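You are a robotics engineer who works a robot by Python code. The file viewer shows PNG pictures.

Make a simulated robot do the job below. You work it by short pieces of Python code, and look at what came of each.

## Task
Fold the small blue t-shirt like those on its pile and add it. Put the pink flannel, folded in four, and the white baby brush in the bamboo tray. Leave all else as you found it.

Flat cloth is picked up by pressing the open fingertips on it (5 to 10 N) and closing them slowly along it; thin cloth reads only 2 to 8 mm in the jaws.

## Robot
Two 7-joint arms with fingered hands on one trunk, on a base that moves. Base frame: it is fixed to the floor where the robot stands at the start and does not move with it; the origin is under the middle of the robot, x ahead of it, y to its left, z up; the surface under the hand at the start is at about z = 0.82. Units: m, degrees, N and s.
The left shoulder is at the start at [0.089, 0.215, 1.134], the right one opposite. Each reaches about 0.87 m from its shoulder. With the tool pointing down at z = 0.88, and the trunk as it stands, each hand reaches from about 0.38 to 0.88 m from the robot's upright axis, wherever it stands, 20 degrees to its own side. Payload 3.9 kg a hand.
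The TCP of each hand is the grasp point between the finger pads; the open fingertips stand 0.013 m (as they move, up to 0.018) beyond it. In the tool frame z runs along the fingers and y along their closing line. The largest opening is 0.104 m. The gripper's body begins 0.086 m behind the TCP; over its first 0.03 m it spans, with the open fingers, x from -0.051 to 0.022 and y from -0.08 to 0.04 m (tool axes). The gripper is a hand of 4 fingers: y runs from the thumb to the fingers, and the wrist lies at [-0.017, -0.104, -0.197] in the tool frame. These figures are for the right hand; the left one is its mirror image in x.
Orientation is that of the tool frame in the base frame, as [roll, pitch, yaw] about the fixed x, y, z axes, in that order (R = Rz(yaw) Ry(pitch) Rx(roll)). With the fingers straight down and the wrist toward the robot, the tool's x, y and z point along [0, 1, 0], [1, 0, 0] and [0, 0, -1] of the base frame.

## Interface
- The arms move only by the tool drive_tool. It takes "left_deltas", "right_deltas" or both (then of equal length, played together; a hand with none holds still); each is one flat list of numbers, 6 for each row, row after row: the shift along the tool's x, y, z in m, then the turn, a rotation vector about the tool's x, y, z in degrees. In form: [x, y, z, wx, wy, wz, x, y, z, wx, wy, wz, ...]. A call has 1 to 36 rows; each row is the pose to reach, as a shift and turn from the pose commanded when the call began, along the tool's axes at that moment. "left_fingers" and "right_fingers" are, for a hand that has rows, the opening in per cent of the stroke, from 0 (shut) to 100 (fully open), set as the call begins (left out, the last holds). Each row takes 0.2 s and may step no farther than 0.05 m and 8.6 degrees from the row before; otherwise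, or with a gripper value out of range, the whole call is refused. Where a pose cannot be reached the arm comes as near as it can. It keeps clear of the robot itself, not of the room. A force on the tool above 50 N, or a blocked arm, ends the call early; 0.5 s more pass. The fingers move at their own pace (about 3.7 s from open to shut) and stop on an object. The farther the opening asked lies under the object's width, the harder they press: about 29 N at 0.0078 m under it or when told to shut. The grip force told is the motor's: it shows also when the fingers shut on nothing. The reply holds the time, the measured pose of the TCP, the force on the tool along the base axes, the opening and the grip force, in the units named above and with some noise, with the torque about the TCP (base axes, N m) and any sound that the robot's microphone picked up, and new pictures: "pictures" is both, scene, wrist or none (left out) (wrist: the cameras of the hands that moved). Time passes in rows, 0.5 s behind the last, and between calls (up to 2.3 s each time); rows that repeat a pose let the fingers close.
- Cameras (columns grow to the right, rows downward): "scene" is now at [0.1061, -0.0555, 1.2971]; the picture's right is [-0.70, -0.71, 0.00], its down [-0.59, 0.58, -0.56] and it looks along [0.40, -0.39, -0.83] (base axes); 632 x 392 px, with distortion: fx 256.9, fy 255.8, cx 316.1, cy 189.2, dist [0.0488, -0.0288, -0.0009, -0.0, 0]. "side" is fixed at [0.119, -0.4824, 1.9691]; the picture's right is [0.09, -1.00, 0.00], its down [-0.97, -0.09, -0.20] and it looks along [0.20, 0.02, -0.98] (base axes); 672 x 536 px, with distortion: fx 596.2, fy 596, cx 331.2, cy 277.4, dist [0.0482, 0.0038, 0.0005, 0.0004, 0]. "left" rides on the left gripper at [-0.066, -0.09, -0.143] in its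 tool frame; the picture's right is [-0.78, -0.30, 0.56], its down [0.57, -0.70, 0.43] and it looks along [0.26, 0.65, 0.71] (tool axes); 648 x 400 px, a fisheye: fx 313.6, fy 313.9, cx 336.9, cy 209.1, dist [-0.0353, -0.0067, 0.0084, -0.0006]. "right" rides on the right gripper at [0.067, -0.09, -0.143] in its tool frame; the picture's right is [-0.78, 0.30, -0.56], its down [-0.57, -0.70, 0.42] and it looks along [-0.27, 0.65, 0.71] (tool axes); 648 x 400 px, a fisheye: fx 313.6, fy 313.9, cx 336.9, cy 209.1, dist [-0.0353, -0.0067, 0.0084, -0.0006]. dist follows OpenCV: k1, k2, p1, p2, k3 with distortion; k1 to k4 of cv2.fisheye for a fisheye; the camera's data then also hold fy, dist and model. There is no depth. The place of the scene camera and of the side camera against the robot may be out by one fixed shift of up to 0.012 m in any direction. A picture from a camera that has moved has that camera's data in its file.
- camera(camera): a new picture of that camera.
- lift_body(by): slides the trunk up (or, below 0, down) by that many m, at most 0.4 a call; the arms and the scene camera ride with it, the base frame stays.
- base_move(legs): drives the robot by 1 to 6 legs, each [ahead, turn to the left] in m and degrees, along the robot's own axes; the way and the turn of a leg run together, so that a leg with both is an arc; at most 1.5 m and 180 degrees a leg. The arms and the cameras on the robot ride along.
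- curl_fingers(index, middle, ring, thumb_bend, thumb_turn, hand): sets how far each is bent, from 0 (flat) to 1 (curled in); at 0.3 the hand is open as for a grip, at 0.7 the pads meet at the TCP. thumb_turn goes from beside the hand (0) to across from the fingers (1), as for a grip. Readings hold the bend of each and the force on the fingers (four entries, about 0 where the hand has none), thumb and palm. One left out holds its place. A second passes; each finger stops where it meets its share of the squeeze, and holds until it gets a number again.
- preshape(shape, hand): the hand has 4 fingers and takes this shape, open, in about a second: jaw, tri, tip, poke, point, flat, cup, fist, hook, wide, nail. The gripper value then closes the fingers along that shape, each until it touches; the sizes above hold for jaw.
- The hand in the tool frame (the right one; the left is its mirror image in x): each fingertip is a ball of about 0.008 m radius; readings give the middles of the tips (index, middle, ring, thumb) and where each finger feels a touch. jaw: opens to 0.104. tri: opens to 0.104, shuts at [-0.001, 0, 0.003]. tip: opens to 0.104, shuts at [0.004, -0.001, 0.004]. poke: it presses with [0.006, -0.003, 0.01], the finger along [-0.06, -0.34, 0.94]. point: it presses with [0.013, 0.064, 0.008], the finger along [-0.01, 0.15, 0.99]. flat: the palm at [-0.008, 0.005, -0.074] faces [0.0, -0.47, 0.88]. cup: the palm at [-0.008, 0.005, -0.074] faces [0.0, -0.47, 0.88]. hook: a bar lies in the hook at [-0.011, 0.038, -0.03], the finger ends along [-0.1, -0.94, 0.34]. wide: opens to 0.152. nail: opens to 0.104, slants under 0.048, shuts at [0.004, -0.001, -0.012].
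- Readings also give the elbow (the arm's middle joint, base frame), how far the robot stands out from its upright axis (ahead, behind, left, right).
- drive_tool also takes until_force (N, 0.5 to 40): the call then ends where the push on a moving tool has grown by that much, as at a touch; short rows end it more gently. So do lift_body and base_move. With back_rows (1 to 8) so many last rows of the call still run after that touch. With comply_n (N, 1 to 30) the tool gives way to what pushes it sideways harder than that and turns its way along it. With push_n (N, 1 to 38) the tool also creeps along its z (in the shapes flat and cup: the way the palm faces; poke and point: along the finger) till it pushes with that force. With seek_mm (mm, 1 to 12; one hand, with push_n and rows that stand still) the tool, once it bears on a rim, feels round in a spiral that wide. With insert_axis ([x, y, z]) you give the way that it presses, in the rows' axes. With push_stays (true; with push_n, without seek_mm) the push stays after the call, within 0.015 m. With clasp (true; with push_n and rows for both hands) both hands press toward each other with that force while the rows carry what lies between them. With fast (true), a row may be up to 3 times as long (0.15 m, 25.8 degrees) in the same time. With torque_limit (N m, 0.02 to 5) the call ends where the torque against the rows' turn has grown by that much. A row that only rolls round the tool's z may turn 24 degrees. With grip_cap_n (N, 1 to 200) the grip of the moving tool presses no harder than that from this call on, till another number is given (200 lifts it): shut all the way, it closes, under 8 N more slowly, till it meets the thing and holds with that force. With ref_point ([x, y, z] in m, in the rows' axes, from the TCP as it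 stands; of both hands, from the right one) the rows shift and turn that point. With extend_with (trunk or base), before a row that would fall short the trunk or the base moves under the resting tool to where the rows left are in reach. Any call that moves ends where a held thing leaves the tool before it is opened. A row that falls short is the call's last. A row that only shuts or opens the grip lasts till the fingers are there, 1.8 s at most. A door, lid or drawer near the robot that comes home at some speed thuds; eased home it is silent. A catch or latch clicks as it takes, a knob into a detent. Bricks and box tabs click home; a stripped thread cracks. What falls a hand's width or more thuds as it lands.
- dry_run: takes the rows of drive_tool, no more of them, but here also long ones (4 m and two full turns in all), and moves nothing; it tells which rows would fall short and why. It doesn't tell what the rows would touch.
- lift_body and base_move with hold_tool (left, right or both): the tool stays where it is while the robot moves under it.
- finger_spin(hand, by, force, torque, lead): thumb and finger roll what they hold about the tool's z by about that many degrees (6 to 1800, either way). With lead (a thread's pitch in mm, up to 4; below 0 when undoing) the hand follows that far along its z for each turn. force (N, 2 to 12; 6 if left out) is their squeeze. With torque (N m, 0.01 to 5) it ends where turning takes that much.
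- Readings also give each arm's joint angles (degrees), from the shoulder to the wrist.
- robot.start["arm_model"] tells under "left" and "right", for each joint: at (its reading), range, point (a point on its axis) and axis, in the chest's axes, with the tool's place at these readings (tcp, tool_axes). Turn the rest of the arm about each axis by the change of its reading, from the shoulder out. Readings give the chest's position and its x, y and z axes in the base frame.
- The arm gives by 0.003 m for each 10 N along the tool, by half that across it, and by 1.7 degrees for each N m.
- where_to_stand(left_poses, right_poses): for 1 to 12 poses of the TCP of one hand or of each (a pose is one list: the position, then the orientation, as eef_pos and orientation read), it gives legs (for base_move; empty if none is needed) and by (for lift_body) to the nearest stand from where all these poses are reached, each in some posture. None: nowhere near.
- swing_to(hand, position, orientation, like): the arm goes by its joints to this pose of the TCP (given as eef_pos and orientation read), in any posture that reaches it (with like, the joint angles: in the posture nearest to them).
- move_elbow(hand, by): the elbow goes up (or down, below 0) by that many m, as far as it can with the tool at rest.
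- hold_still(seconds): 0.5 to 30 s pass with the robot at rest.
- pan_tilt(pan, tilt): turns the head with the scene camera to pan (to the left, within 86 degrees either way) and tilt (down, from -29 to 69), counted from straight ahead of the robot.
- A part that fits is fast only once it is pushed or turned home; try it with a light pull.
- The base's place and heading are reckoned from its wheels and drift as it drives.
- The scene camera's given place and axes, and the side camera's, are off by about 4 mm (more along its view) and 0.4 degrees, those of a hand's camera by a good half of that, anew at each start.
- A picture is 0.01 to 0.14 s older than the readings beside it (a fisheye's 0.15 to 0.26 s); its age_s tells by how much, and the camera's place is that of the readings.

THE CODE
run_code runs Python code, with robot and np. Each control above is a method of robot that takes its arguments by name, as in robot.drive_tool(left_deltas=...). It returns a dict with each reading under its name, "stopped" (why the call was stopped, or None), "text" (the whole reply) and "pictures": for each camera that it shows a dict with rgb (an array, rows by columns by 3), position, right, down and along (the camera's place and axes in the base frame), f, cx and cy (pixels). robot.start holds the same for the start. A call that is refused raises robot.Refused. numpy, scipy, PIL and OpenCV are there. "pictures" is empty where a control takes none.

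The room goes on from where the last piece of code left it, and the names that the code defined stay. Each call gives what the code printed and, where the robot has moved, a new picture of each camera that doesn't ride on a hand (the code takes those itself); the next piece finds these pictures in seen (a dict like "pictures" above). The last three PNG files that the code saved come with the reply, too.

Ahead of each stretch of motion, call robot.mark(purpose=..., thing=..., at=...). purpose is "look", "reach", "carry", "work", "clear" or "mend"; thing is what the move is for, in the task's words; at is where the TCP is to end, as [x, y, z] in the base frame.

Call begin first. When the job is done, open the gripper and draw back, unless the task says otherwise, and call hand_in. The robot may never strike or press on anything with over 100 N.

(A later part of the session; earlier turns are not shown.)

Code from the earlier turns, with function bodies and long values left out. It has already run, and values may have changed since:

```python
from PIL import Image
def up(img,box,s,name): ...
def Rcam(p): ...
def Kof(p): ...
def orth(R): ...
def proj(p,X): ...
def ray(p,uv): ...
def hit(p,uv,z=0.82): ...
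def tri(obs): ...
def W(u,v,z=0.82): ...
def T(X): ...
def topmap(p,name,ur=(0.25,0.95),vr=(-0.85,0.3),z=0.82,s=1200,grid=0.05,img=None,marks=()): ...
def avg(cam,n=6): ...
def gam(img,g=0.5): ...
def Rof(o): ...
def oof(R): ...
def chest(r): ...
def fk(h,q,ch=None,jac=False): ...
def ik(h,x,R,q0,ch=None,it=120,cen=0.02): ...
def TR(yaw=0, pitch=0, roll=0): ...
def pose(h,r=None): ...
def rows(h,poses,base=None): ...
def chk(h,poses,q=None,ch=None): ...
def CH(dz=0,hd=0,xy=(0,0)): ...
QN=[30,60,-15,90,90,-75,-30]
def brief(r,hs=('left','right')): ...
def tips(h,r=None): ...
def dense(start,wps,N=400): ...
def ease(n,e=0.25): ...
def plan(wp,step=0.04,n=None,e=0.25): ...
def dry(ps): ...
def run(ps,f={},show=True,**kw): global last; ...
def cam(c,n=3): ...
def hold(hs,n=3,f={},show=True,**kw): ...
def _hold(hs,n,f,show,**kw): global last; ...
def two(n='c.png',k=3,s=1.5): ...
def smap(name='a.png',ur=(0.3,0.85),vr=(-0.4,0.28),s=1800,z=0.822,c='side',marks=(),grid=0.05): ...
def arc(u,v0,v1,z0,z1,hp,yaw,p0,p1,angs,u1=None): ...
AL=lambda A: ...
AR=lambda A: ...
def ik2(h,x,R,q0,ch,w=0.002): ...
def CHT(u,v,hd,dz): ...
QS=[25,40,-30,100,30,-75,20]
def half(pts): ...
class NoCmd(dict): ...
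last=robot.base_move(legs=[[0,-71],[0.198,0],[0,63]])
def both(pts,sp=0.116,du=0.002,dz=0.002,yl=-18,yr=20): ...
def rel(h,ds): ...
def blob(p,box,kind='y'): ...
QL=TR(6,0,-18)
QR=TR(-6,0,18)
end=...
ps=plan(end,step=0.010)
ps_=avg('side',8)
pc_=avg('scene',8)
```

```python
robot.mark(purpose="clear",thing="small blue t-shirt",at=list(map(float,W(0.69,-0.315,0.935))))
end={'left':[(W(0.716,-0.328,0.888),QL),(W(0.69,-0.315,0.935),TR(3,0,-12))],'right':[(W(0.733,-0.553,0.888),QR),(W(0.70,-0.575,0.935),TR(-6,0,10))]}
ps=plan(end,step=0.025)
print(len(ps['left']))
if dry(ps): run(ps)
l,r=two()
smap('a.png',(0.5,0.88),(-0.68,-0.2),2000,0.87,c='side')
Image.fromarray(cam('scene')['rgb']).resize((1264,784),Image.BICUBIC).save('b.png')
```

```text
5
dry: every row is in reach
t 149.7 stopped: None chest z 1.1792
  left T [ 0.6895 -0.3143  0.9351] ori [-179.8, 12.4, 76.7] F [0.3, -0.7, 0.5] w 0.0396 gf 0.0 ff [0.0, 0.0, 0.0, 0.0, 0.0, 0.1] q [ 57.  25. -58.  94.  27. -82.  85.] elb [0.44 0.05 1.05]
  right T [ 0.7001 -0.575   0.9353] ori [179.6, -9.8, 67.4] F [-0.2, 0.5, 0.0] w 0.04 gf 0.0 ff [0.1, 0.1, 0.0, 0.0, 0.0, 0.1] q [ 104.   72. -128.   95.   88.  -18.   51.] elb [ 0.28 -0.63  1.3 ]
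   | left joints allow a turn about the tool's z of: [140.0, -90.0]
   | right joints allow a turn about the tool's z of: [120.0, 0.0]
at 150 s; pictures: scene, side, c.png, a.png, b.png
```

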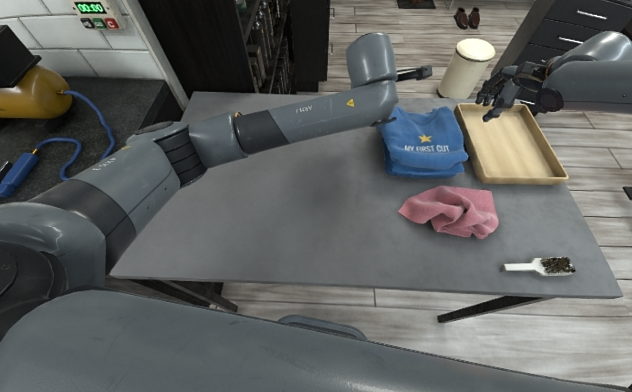

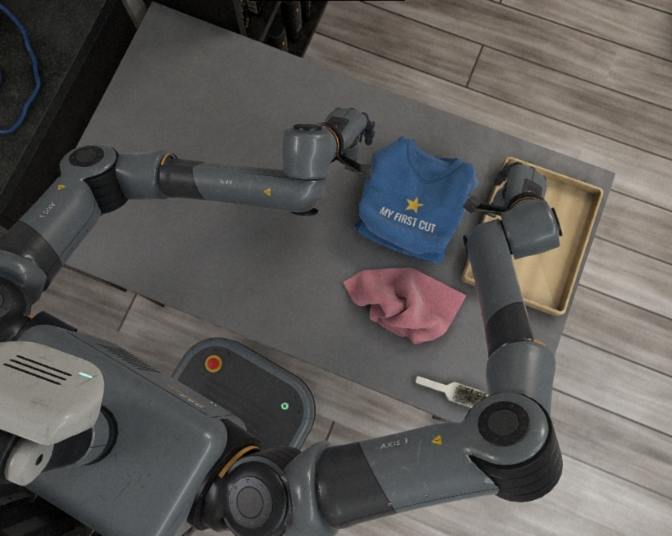

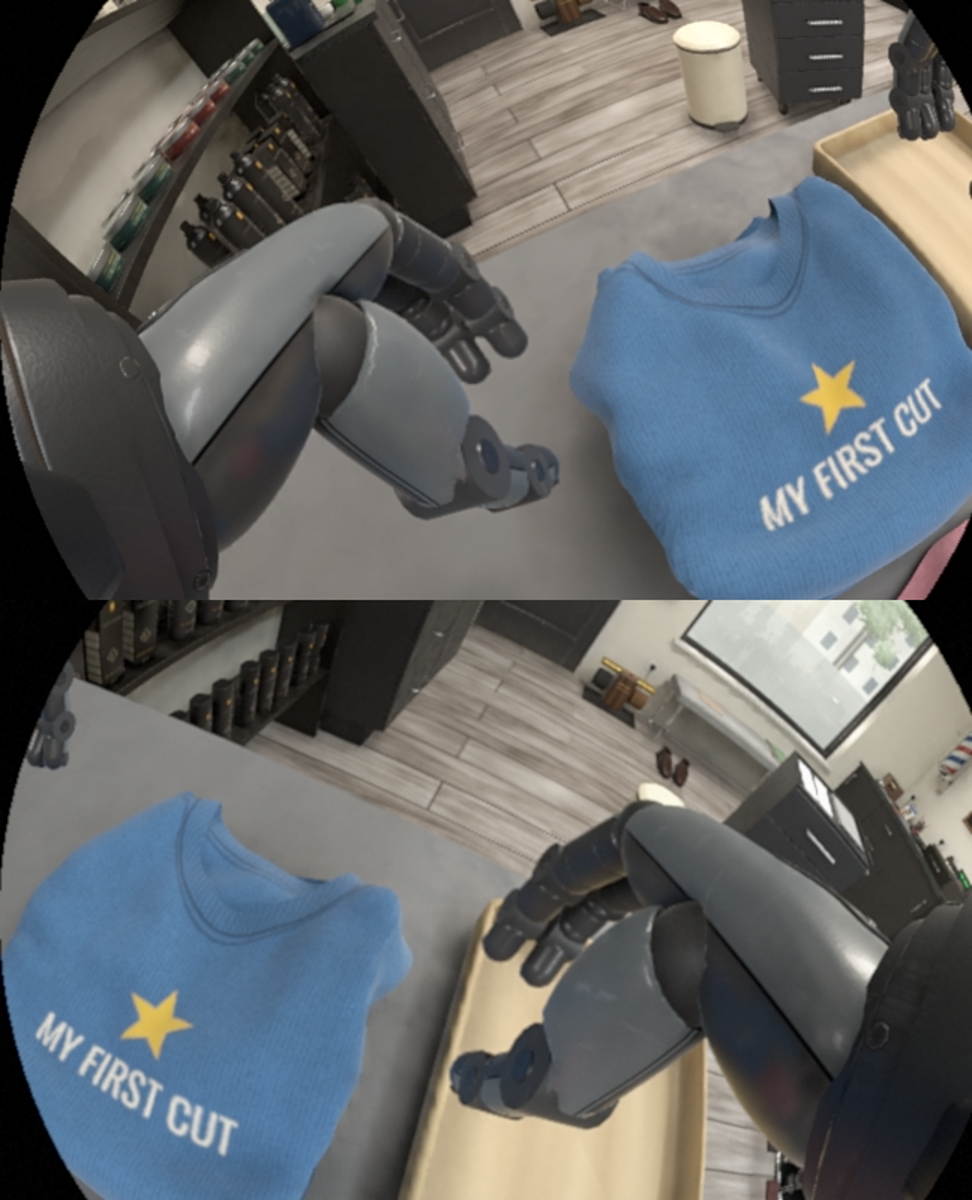

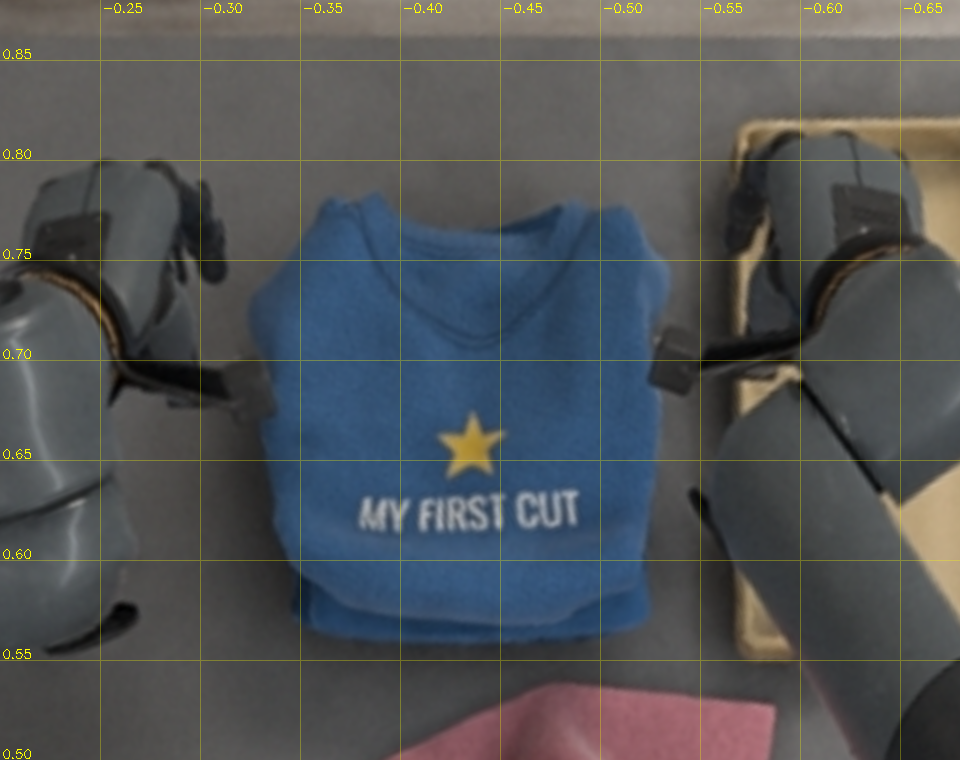

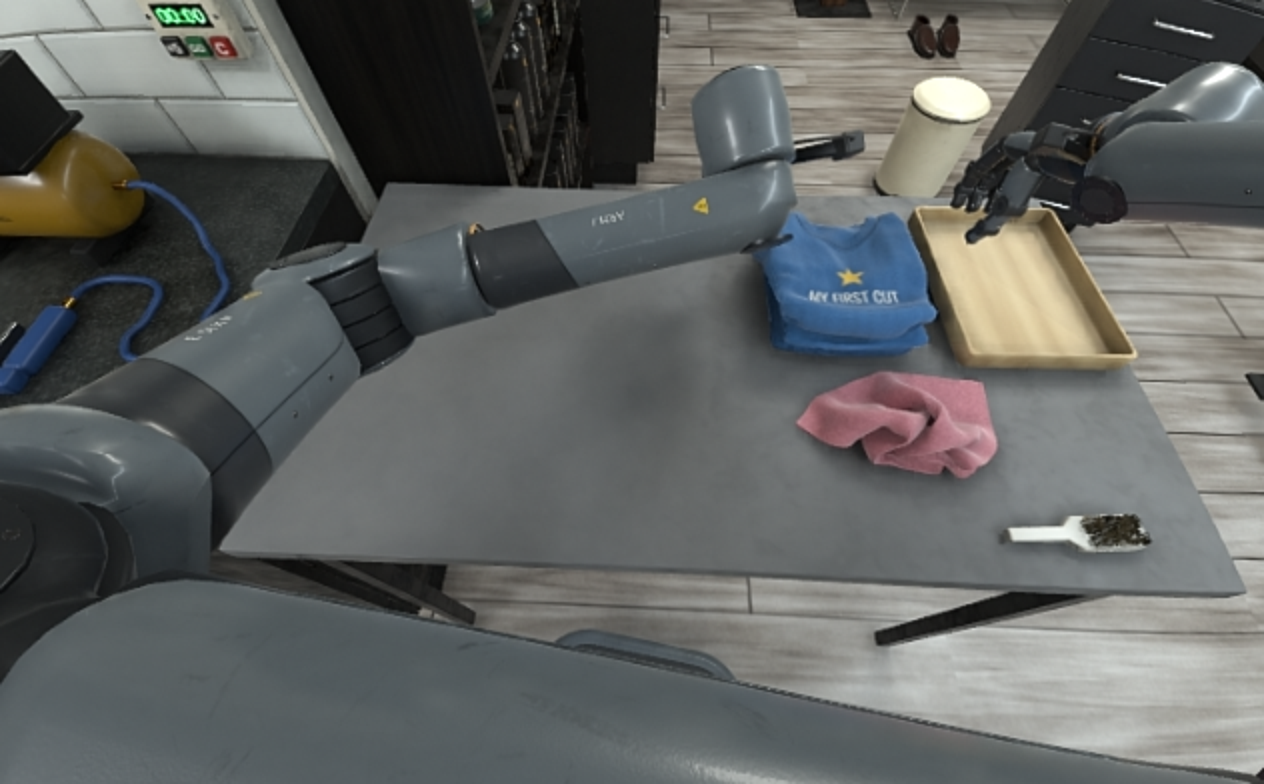

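```python
ps_=avg('side',8); pc_=avg('scene',8); l=avg('left',5); r=avg('right',5)
up(gam(ps_['rgb'],0.7),(340,120,500,280),6,'a.png')
up(gam(pc_['rgb'],0.8),(365,90,485,190),9,'b.png')
a=topmap(l,None,ur=(0.53,0.83),vr=(-0.58,-0.29),z=0.875,s=2000,img=gam(l['rgb'],0.8))
b=topmap(r,None,ur=(0.53,0.83),vr=(-0.58,-0.29),z=0.875,s=2000,img=gam(r['rgb'],0.8))
Image.fromarray(np.hstack([a,b])).save('c.png')
```

```text
at 150 s; pictures: a.png, b.png, c.png
```

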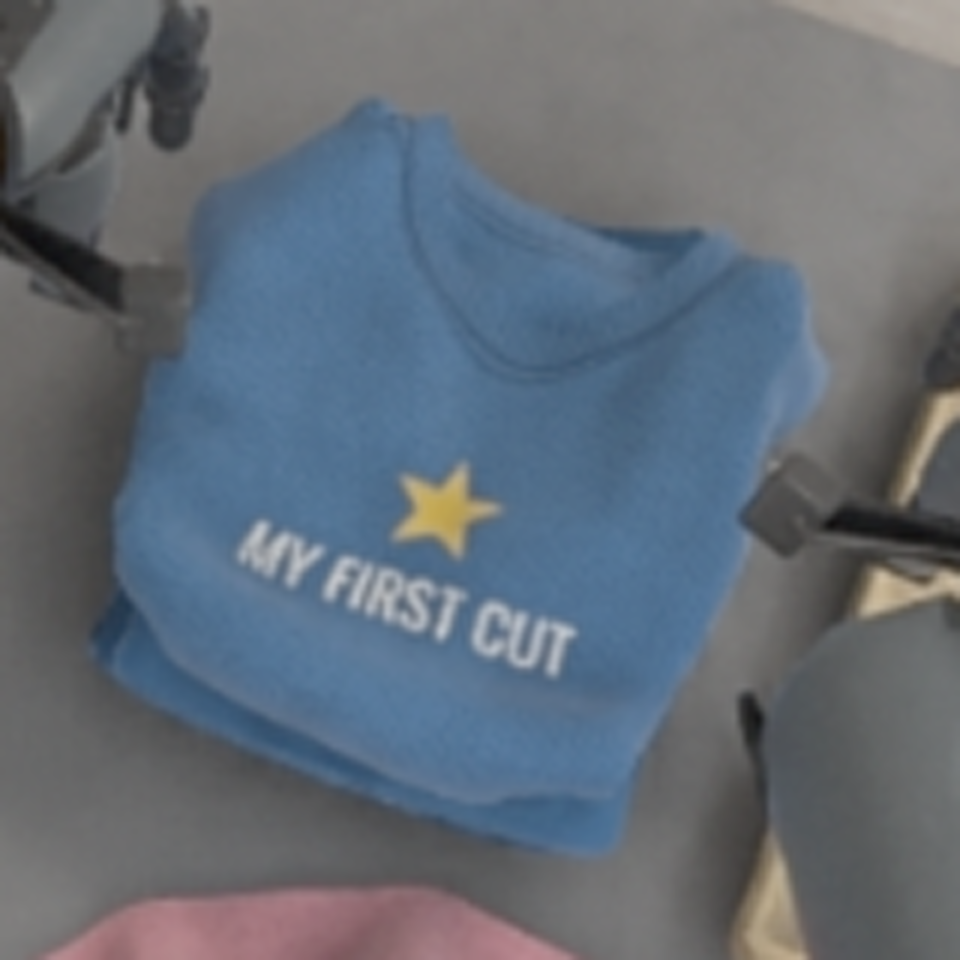

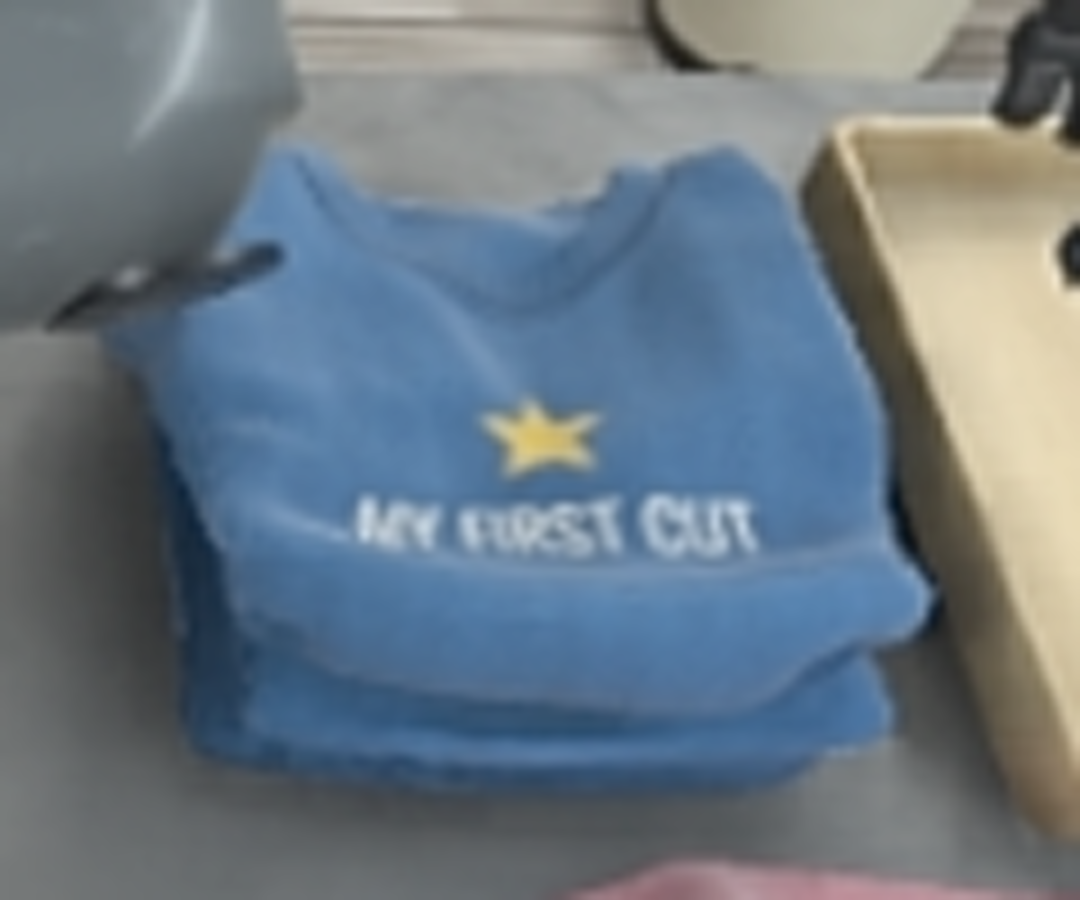

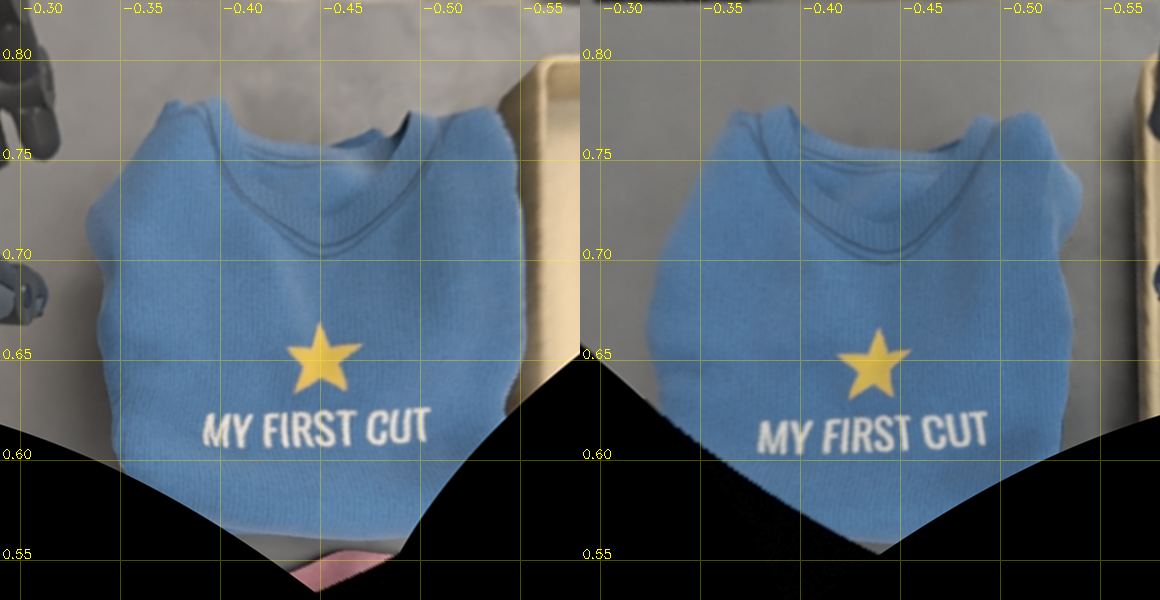

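```python
print(QS,QN)
ch=chest(last)
ql=np.array(last['left_joint angles']);qr=np.array(last['right_joint angles'])
def seq(h,q0,lst):
    q=q0
    for (u,v,z),a in lst:
        q,e,ea,P=ik2(h,W(u,v,z),TR(*a),q,ch)
        print(h,(u,v,z),a,np.round(q),'err %.4f %.1f'%(e,ea),'elb',T(P[3]).round(2))
    return q
RL=[((0.52,-0.584,0.88),(0,0,0)),((0.52,-0.584,0.835),(0,0,0)),((0.50,-0.55,1.0),(0,15,0)),((0.52,-0.45,1.10),(0,25,0)),((0.70,-0.265,1.09),(0,25,0)),((0.52,-0.265,0.93),(0,0,0)),((0.65,-0.265,0.84),(0,0,0))]
seq('right',qr,RL);print()
seq('right',[20,50,0,110,60,-70,0],RL);print()
LL=[((0.479,-0.40,0.88),(-10,0,0)),((0.479,-0.40,0.835),(-10,0,0)),((0.49,-0.34,1.0),(-35,15,0)),((0.52,-0.22,1.10),(-50,20,0)),((0.70,-0.035,1.09),(-55,20,0)),((0.52,-0.035,0.93),(-55,0,0)),((0.65,-0.035,0.84),(-55,0,0))]
seq('left',ql,LL)
```

```text
[25, 40, -30, 100, 30, -75, 20] [30, 60, -15, 90, 90, -75, -30]
right (0.52, -0.584, 0.88) (0, 0, 0) [  91.  102. -128.  127.   32.  -24.   73.] err 0.0000 0.0 elb [ 0.14 -0.69  1.27]
right (0.52, -0.584, 0.835) (0, 0, 0) [  79.   97. -123.  120.   16.  -21.   87.] err 0.0000 0.0 elb [ 0.16 -0.69  1.25]
right (0.5, -0.55, 1.0) (0, 15, 0) [ 28. 127. -57. 141.   6. -17. 105.] err 0.0002 0.0 elb [ 0.06 -0.65  1.33]
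right (0.52, -0.45, 1.1) (0, 25, 0) [ 11. 144. -23. 141. -12. -16. 148.] err 0.0175 3.0 elb [ 0.08 -0.59  1.41]
right (0.7, -0.265, 1.09) (0, 25, 0) [-63. 144.  65. 122.  31. -42. 105.] err 0.0805 6.5 elb [ 0.24 -0.61  1.33]
right (0.52, -0.265, 0.93) (0, 0, 0) [-63. 144.  54. 141.  42. -47. 107.] err 0.0595 5.3 elb [ 0.24 -0.61  1.32]
right (0.65, -0.265, 0.84) (0, 0, 0) [-63. 144.  44. 128.  32. -30. 109.] err 0.1672 9.3 elb [ 0.24 -0.62  1.32]

right (0.52, -0.584, 0.88) (0, 0, 0) [ -5.  45.  -1. 125.  38. -73.  17.] err 0.0000 0.0 elb [ 0.08 -0.62  0.97]
right (0.52, -0.584, 0.835) (0, 0, 0) [ -7.  43.  -4. 121.  34. -67.  15.] err 0.0000 0.0 elb [ 0.07 -0.6   0.96]
right (0.5, -0.55, 1.0) (0, 15, 0) [ -6.  38.  10. 141.  36. -79.  17.] err 0.0114 0.9 elb [ 0.08 -0.59  0.95]
right (0.52, -0.45, 1.1) (0, 25, 0) [  28.  -20.    3.  141.  -15. -105.  -16.] err 0.0165 2.0 elb [ 0.26 -0.32  0.95]
right (0.7, -0.265, 1.09) (0, 25, 0) [ 36. -20. -15. 102. -25. -79.  13.] err 0.0000 0.0 elb [ 0.29 -0.31  0.97]
right (0.52, -0.265, 0.93) (0, 0, 0) [  1. -20. -35. 121. -30. -96.  11.] err 0.0005 0.1 elb [ 0.15 -0.3   0.91]
right (0.65, -0.265, 0.84) (0, 0, 0) [ 18. -20. -17.  90. -23. -76.  14.] err 0.0010 0.1 elb [ 0.22 -0.31  0.93]

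left (0.479, -0.4, 0.88) (-10, 0, 0) [ 56.  10. -77. 105.  19. -99.  93.] err 0.0000 0.0 elb [ 0.41 -0.02  1.02]
left (0.479, -0.4, 0.835) (-10, 0, 0) [ 54.  10. -81. 101.  16. -94.  95.] err 0.0000 0.0 elb [ 0.41 -0.02  1.01]
left (0.49, -0.34, 1.0) (-35, 15, 0) [ 58.  35. -70. 133.  17. -86.  74.] err 0.0000 0.0 elb [0.44 0.09 1.07]
left (0.52, -0.22, 1.1) (-50, 20, 0) [  23.  -20.  -18.  140.    4. -111.  -12.] err 0.0010 0.1 elb [ 0.27 -0.1   0.94]
left (0.7, -0.035, 1.09) (-55, 20, 0) [  44.    5.   26.  108.   41. -110.  -32.] err 0.0000 0.0 elb [0.39 0.01 0.99]
left (0.52, -0.035, 0.93) (-55, 0, 0) [ -2.  41.  -2. 141.  57. -87.  -8.] err 0.0009 0.1 elb [0.21 0.22 0.96]
left (0.65, -0.035, 0.84) (-55, 0, 0) [ 14.  37. -13. 108.  55. -74. -20.] err 0.0000 0.0 elb [0.28 0.18 0.96]
at 150 s; pictures: none, as the robot has not moved
```

```python
RL=[((0.60,-0.582,0.93),(-3,0,4)),((0.52,-0.584,0.87),(0,0,0)),((0.52,-0.584,0.835),(0,0,0)),((0.51,-0.56,0.92),(0,0,0)),((0.51,-0.42,0.98),(5,0,0)),((0.55,-0.29,1.04),(10,5,0)),((0.68,-0.265,1.09),(10,20,0)),((0.52,-0.265,0.93),(10,0,0)),((0.65,-0.265,0.84),(10,0,0))]
LL=[((0.58,-0.335,0.94),(-5,0,-6)),((0.479,-0.40,0.87),(-10,0,0)),((0.479,-0.40,0.835),(-10,0,0)),((0.49,-0.36,0.92),(-25,0,0)),((0.51,-0.20,0.98),(-45,0,0)),((0.55,-0.06,1.04),(-50,5,0)),((0.68,-0.035,1.09),(-50,15,0)),((0.52,-0.035,0.93),(-50,0,0)),((0.65,-0.035,0.84),(-50,0,0))]
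mk=lambda L:[(W(*p),TR(*a)) for p,a in L]
dry({'left':mk(LL),'right':mk(RL)})
q1=np.array([ -5,45,-1,125,38,-73,17.])
for q1 in [ik2('right',W(0.52,-0.584,0.90),TR(0),q,ch)[0] for q in ([-5,45,-1,125,38,-73,17.],[15,70,-25,125,55,-55,17.])]:
    print(q1.round())
    for s in np.linspace(0,1,9):
        x,R,P=fk('right',qr+(q1-qr)*s,ch);print('  ',T(x).round(3),T(R[:,2]).round(2),T(P[3]).round(2))
```

```text
dry: every row is in reach
[ -4.  46.   1. 126.  40. -76.  17.]
   [ 0.7   -0.575  0.936] [ 0.02  0.17 -0.99] [ 0.28 -0.63  1.3 ]
   [ 0.676 -0.485  0.884] [-0.1   0.15 -0.98] [ 0.3  -0.64  1.25]
   [ 0.648 -0.41   0.857] [-0.16  0.15 -0.98] [ 0.3  -0.64  1.2 ]
   [ 0.625 -0.356  0.852] [-0.18  0.16 -0.97] [ 0.3  -0.64  1.15]
   [ 0.611 -0.333  0.863] [-0.15  0.18 -0.97] [ 0.28 -0.64  1.1 ]
   [ 0.605 -0.345  0.879] [-0.09  0.19 -0.98] [ 0.24 -0.64  1.06]
   [ 0.597 -0.395  0.893] [-0.02  0.18 -0.98] [ 0.2  -0.64  1.02]
   [ 0.574 -0.478  0.899] [ 0.02  0.11 -0.99] [ 0.15 -0.63  0.99]
   [ 0.52  -0.584  0.9  ] [ 0. -0. -1.] [ 0.09 -0.62  0.98]
[ -6.  71.  -7. 127.  48. -59.  33.]
   [ 0.7   -0.575  0.936] [ 0.02  0.17 -0.99] [ 0.28 -0.63  1.3 ]
   [ 0.673 -0.511  0.887] [-0.08  0.21 -0.98] [ 0.28 -0.64  1.25]
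   [ 0.647 -0.463  0.859] [-0.13  0.24 -0.96] [ 0.28 -0.66  1.21]
   [ 0.624 -0.433  0.848] [-0.16  0.26 -0.95] [ 0.26 -0.66  1.17]
   [ 0.605 -0.425  0.849] [-0.15  0.27 -0.95] [ 0.24 -0.67  1.14]
   [ 0.59  -0.439  0.856] [-0.11  0.26 -0.96] [ 0.2  -0.68  1.11]
   [ 0.573 -0.473  0.867] [-0.06  0.21 -0.98] [ 0.16 -0.68  1.09]
   [ 0.551 -0.523  0.881] [-0.02  0.13 -0.99] [ 0.12 -0.68  1.08]
   [ 0.52  -0.584  0.9  ] [-0.  0. -1.] [ 0.07 -0.68  1.08]
at 150 s; pictures: scene, side
```

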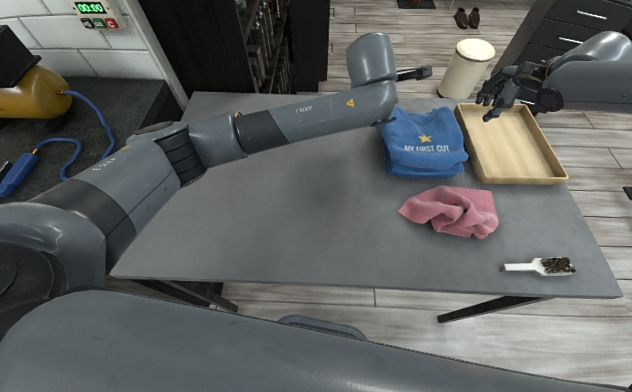

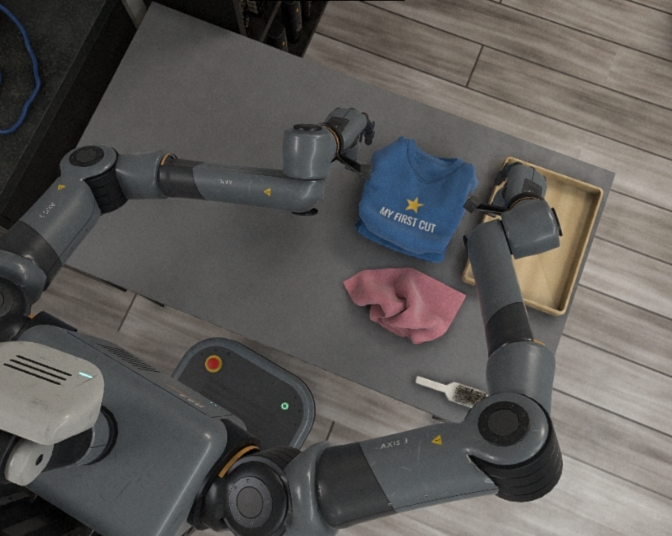

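```python
robot.mark(purpose="reach",thing="pink flannel",at=list(map(float,W(0.479,-0.40,0.872))))
ps=plan({'left':mk([((0.57,-0.335,0.94),(-5,0,-6)),((0.495,-0.385,0.915),(-9,0,-2)),((0.479,-0.40,0.872),(-10,0,0))]),
         'right':mk([((0.59,-0.582,0.935),(-3,0,4)),((0.53,-0.584,0.91),(0,0,0)),((0.518,-0.584,0.872),(0,0,0))])},step=0.035)
print(len(ps['left']))
if dry(ps): run(ps,{'left':30,'right':30})
l,r=two()
tl,tr=tips('left'),tips('right');print(np.round(tl,3),np.round(tr,3))
a=topmap(l,None,ur=(0.42,0.58),vr=(-0.50,-0.33),z=0.824,s=3400,marks=tl,grid=0.02)
b=topmap(r,None,ur=(0.44,0.60),vr=(-0.65,-0.48),z=0.824,s=3400,marks=tr,grid=0.02)
n=min(len(a),len(b));Image.fromarray(np.hstack([a[:n],b[:n]])).save('a.png')
```

```text
10
dry: every row is in reach
t 152.2 stopped: None chest z 1.1793
  left T [ 0.4784 -0.4007  0.8713] ori [-180.0, 0.0, 63.5] F [-0.1, -0.3, 0.5] w 0.0308 gf 0.1 ff [0.1, 0.0, 0.1, 0.1, 0.0, 0.0] q [ 55.  10. -78. 104.  18. -99.  94.] elb [ 0.41 -0.02  1.02]
  right T [ 0.5174 -0.5836  0.8723] ori [-179.8, -0.3, 73.2] F [-0.2, -0.3, 0.0] w 0.0308 gf 0.1 ff [0.0, 0.1, 0.0, 0.0, 0.1, 0.0] q [  84.  102. -121.  126.   31.  -24.   73.] elb [ 0.14 -0.69  1.26]
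   | left joints allow a turn about the tool's z of: [200.0, -60.0]
   | right joints allow a turn about the tool's z of: [120.0, -10.0]
[[ 0.5   -0.413  0.867]
 [ 0.504 -0.394  0.867]
 [ 0.508 -0.373  0.871]
 [ 0.455 -0.397  0.868]] [[ 0.54  -0.575  0.868]
 [ 0.542 -0.595  0.869]
 [ 0.542 -0.616  0.872]
 [ 0.494 -0.583  0.869]]
at 152 s; pictures: scene, side, c.png, a.png
```

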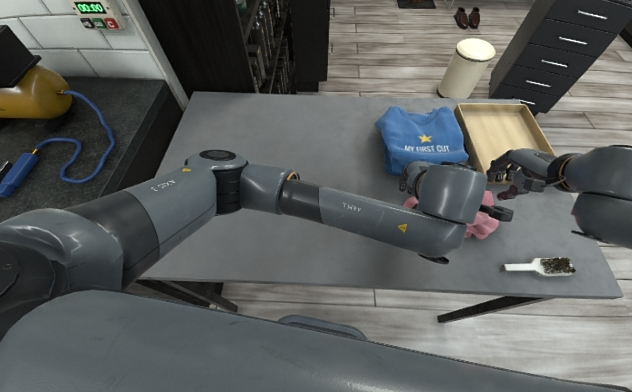

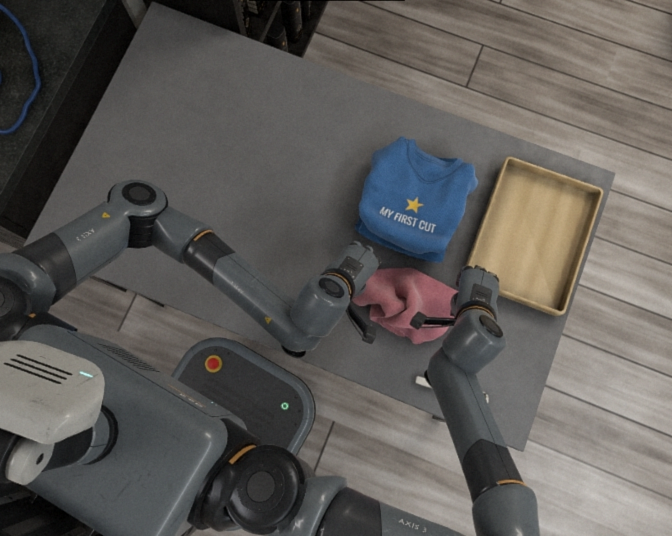

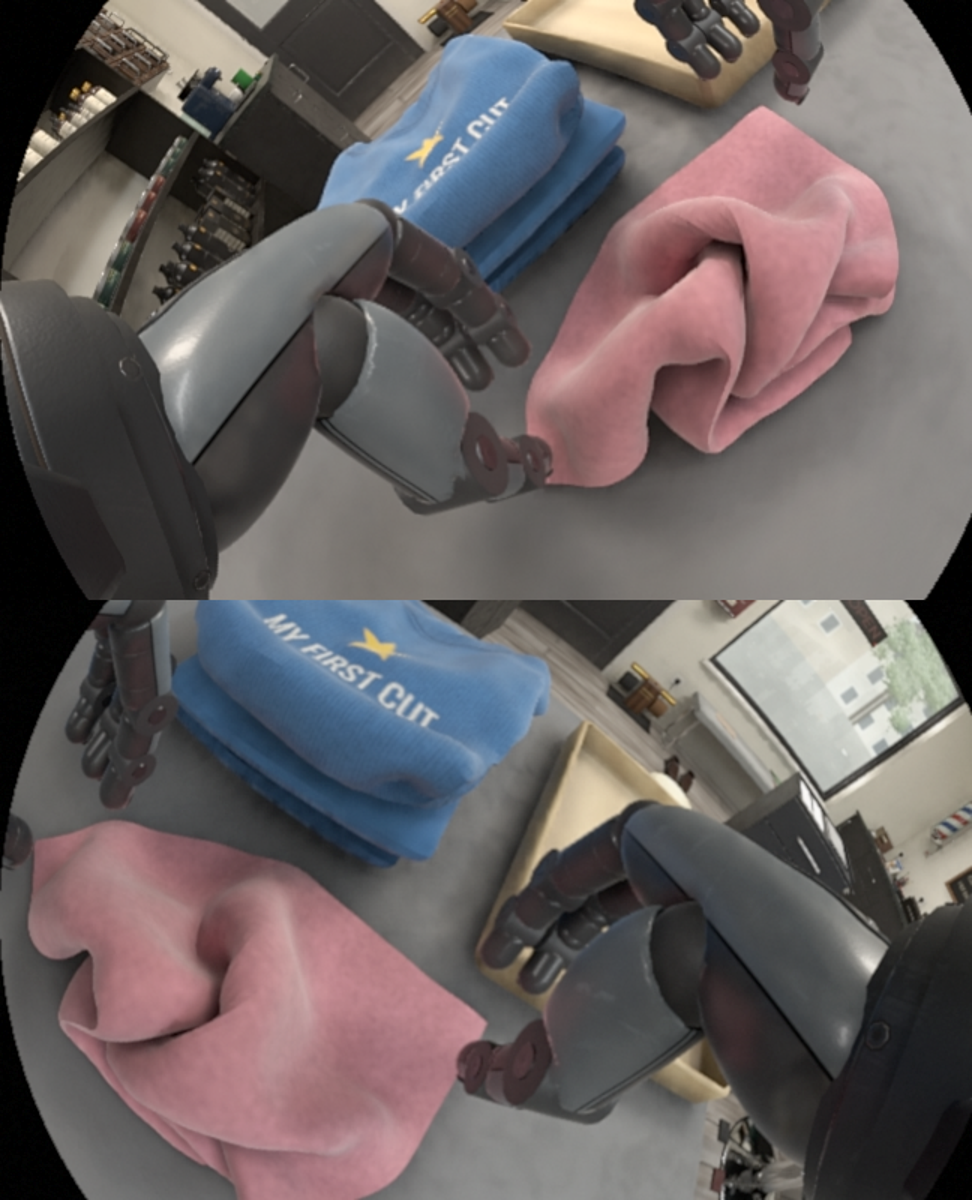

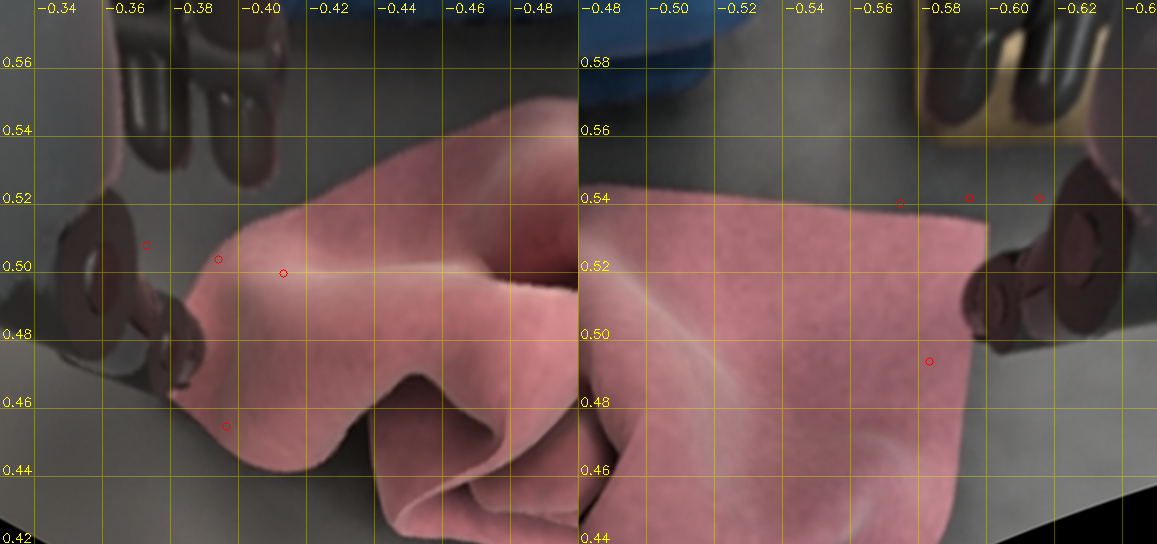

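```python
ps=plan({'left':mk([((0.477,-0.401,0.848),(-10,0,0)),((0.477,-0.401,0.836),(-10,0,0))]),
         'right':mk([((0.5085,-0.582,0.848),(-2,0,0)),((0.508,-0.582,0.836),(-2,0,0))])},step=0.012)
run(ps,until_force=5)
hold(('left','right'),5,push_n=7)
l,r=two()
tl,tr=tips('left'),tips('right');print(np.round(tl,3),np.round(tr,3))
```

```text
t 154.2 stopped: None chest z 1.1794
  left T [ 0.4778 -0.4004  0.8372] ori [179.9, 0.1, 63.0] F [0.1, -1.1, 3.4] w 0.0311 gf 0.0 ff [0.1, 0.0, 0.0, 0.0, 0.1, 0.0] q [ 53.  10. -81. 101.  15. -94.  95.] elb [ 0.41 -0.02  1.01]
  right T [ 0.5075 -0.5814  0.8373] ori [-179.9, 0.2, 71.1] F [-0.2, 0.1, 0.2] w 0.0308 gf 0.0 ff [0.0, 0.0, 0.0, 0.1, 0.0, 0.1] q [  76.   99. -119.  124.   16.  -24.   88.] elb [ 0.15 -0.69  1.25]
   | left joints allow a turn about the tool's z of: [190.0, -60.0]
   | right joints allow a turn about the tool's z of: [120.0, -20.0]
t 155.7 stopped: None chest z 1.1795
  left T [ 0.4776 -0.4003  0.8367] ori [179.6, 0.2, 62.9] F [0.7, -0.3, 7.7] w 0.0297 gf 0.1 ff [0.0, 0.0, 0.1, 0.1, 0.0, 0.0] q [ 53.  10. -81. 101.  15. -94.  95.] elb [ 0.41 -0.02  1.01]
  right T [ 0.508  -0.5813  0.8339] ori [-180.0, 0.2, 71.1] F [-0.1, -1.2, 7.3] w 0.0299 gf 0.0 ff [0.0, 0.1, 0.0, 0.0, 0.0, 0.0] q [  75.   98. -119.  123.   15.  -24.   89.] elb [ 0.15 -0.69  1.25]
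   | left_mean force: [0.48, -0.78, 5.88]
   | right_mean force: [-0.18, -0.51, 5.28]
   | left joints allow a turn about the tool's z of: [190.0, -60.0]
   | right joints allow a turn about the tool's z of: [120.0, -360.0]
[[ 0.499 -0.413  0.832]
 [ 0.503 -0.394  0.833]
 [ 0.507 -0.373  0.837]
 [ 0.454 -0.396  0.833]] [[ 0.531 -0.574  0.829]
 [ 0.531 -0.593  0.831]
 [ 0.531 -0.614  0.834]
 [ 0.484 -0.58   0.831]]
at 156 s; pictures: scene, side, c.png
```

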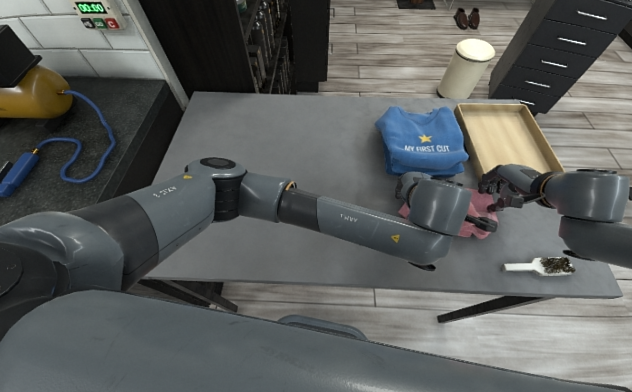

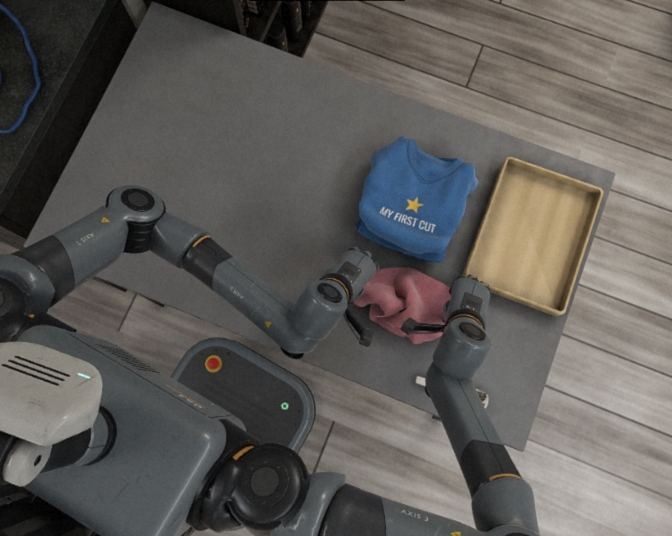

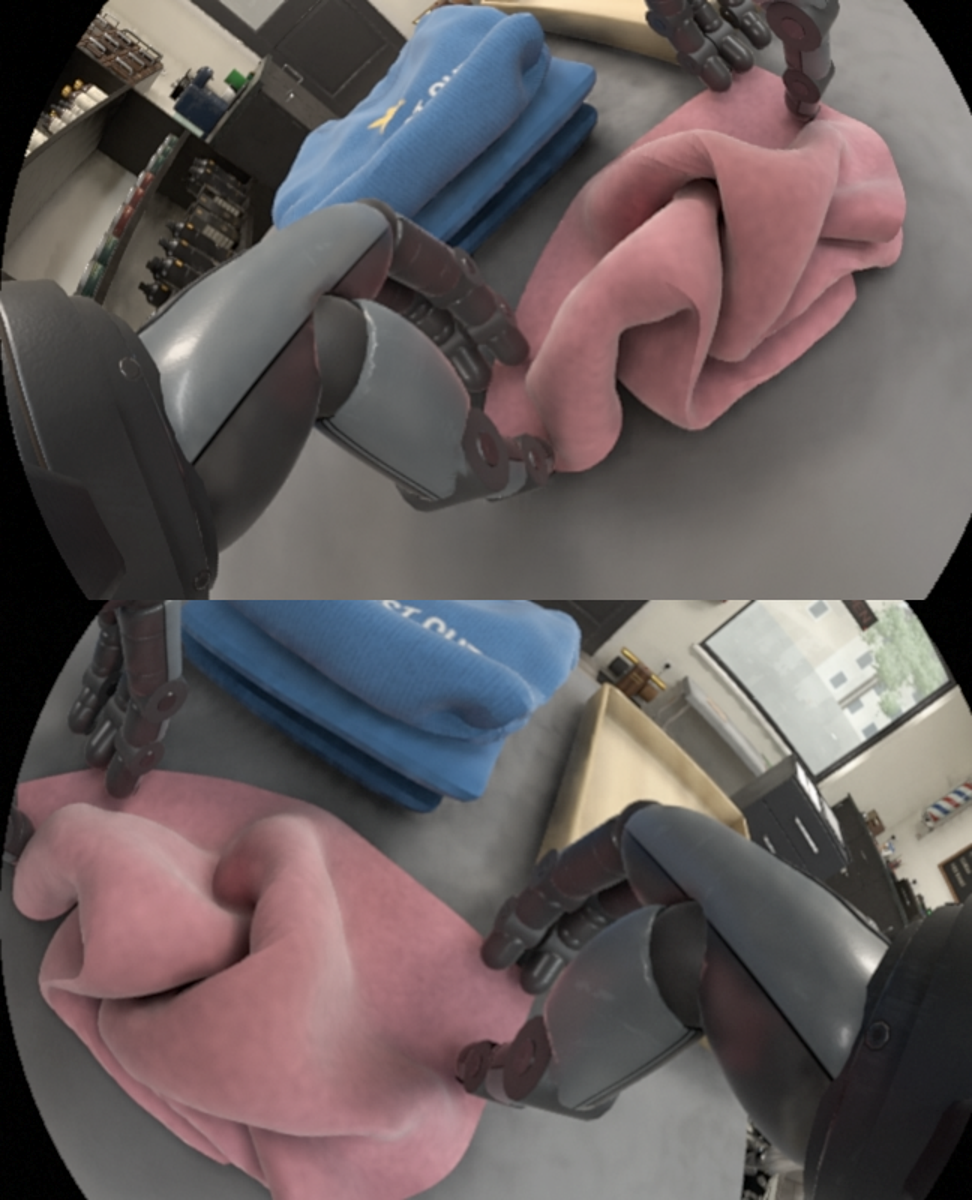

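```python
hold(('left','right'),7,{'left':0,'right':0},push_n=7)
l,r=two('a.png')
robot.mark(purpose="carry",thing="pink flannel",at=list(map(float,W(0.485,-0.33,0.925))))
ps=plan({'left':mk([((0.477,-0.396,0.86),(-12,0,0)),((0.485,-0.33,0.925),(-30,0,0))]),
         'right':mk([((0.506,-0.58,0.858),(-2,0,0)),((0.503,-0.53,0.925),(3,0,0))])},step=0.03)
if dry(ps): run(ps)
l,r=two()
```

```text
t 158.8 stopped: None chest z 1.1795
  left T [ 0.477  -0.4003  0.8357] ori [179.8, 0.2, 63.0] F [0.8, -0.6, 6.5] w 0.0 gf 29.2 ff [0.1, 0.0, 0.1, 0.0, 0.0, 0.0] q [ 53.  10. -81. 101.  15. -94.  95.] elb [ 0.4  -0.02  1.01]
  right T [ 0.5079 -0.5808  0.8346] ori [-180.0, 0.1, 71.1] F [-0.3, 0.2, 7.0] w 0.0 gf 28.6 ff [0.1, 0.0, 0.0, 0.0, 0.0, 0.0] q [  75.   98. -119.  123.   15.  -24.   89.] elb [ 0.15 -0.69  1.25]
   | left_mean force: [0.53, -0.82, 5.42]
   | right_mean force: [-0.11, 0.43, 7.11]
   | left joints allow a turn about the tool's z of: [190.0, -60.0]
   | right joints allow a turn about the tool's z of: [120.0, -20.0]
dry: every row is in reach
t 160.5 stopped: None chest z 1.1782
  left T [ 0.4851 -0.3302  0.9215] ori [-180.0, -0.5, 43.2] F [0.1, -0.3, 0.2] w 0.0 gf 3.0 ff [0.0, 0.1, 0.0, 0.0, 0.1, 0.0] q [ 54.  30. -71. 125.  25. -90.  74.] elb [0.43 0.08 1.04]
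  right T [ 0.5026 -0.5311  0.9221] ori [-179.9, -0.1, 76.3] F [-0.2, -0.1, 0.1] w 0.0 gf 28.9 ff [0.0, 0.0, 0.1, 0.0, 0.0, 0.0] q [  87.  107. -116.  139.   40.  -34.   65.] elb [ 0.11 -0.69  1.27]
   | left joints allow a turn about the tool's z of: [240.0, -90.0]
   | right joints allow a turn about the tool's z of: [110.0, -20.0]
at 160 s; pictures: scene, side, a.png, c.png
```

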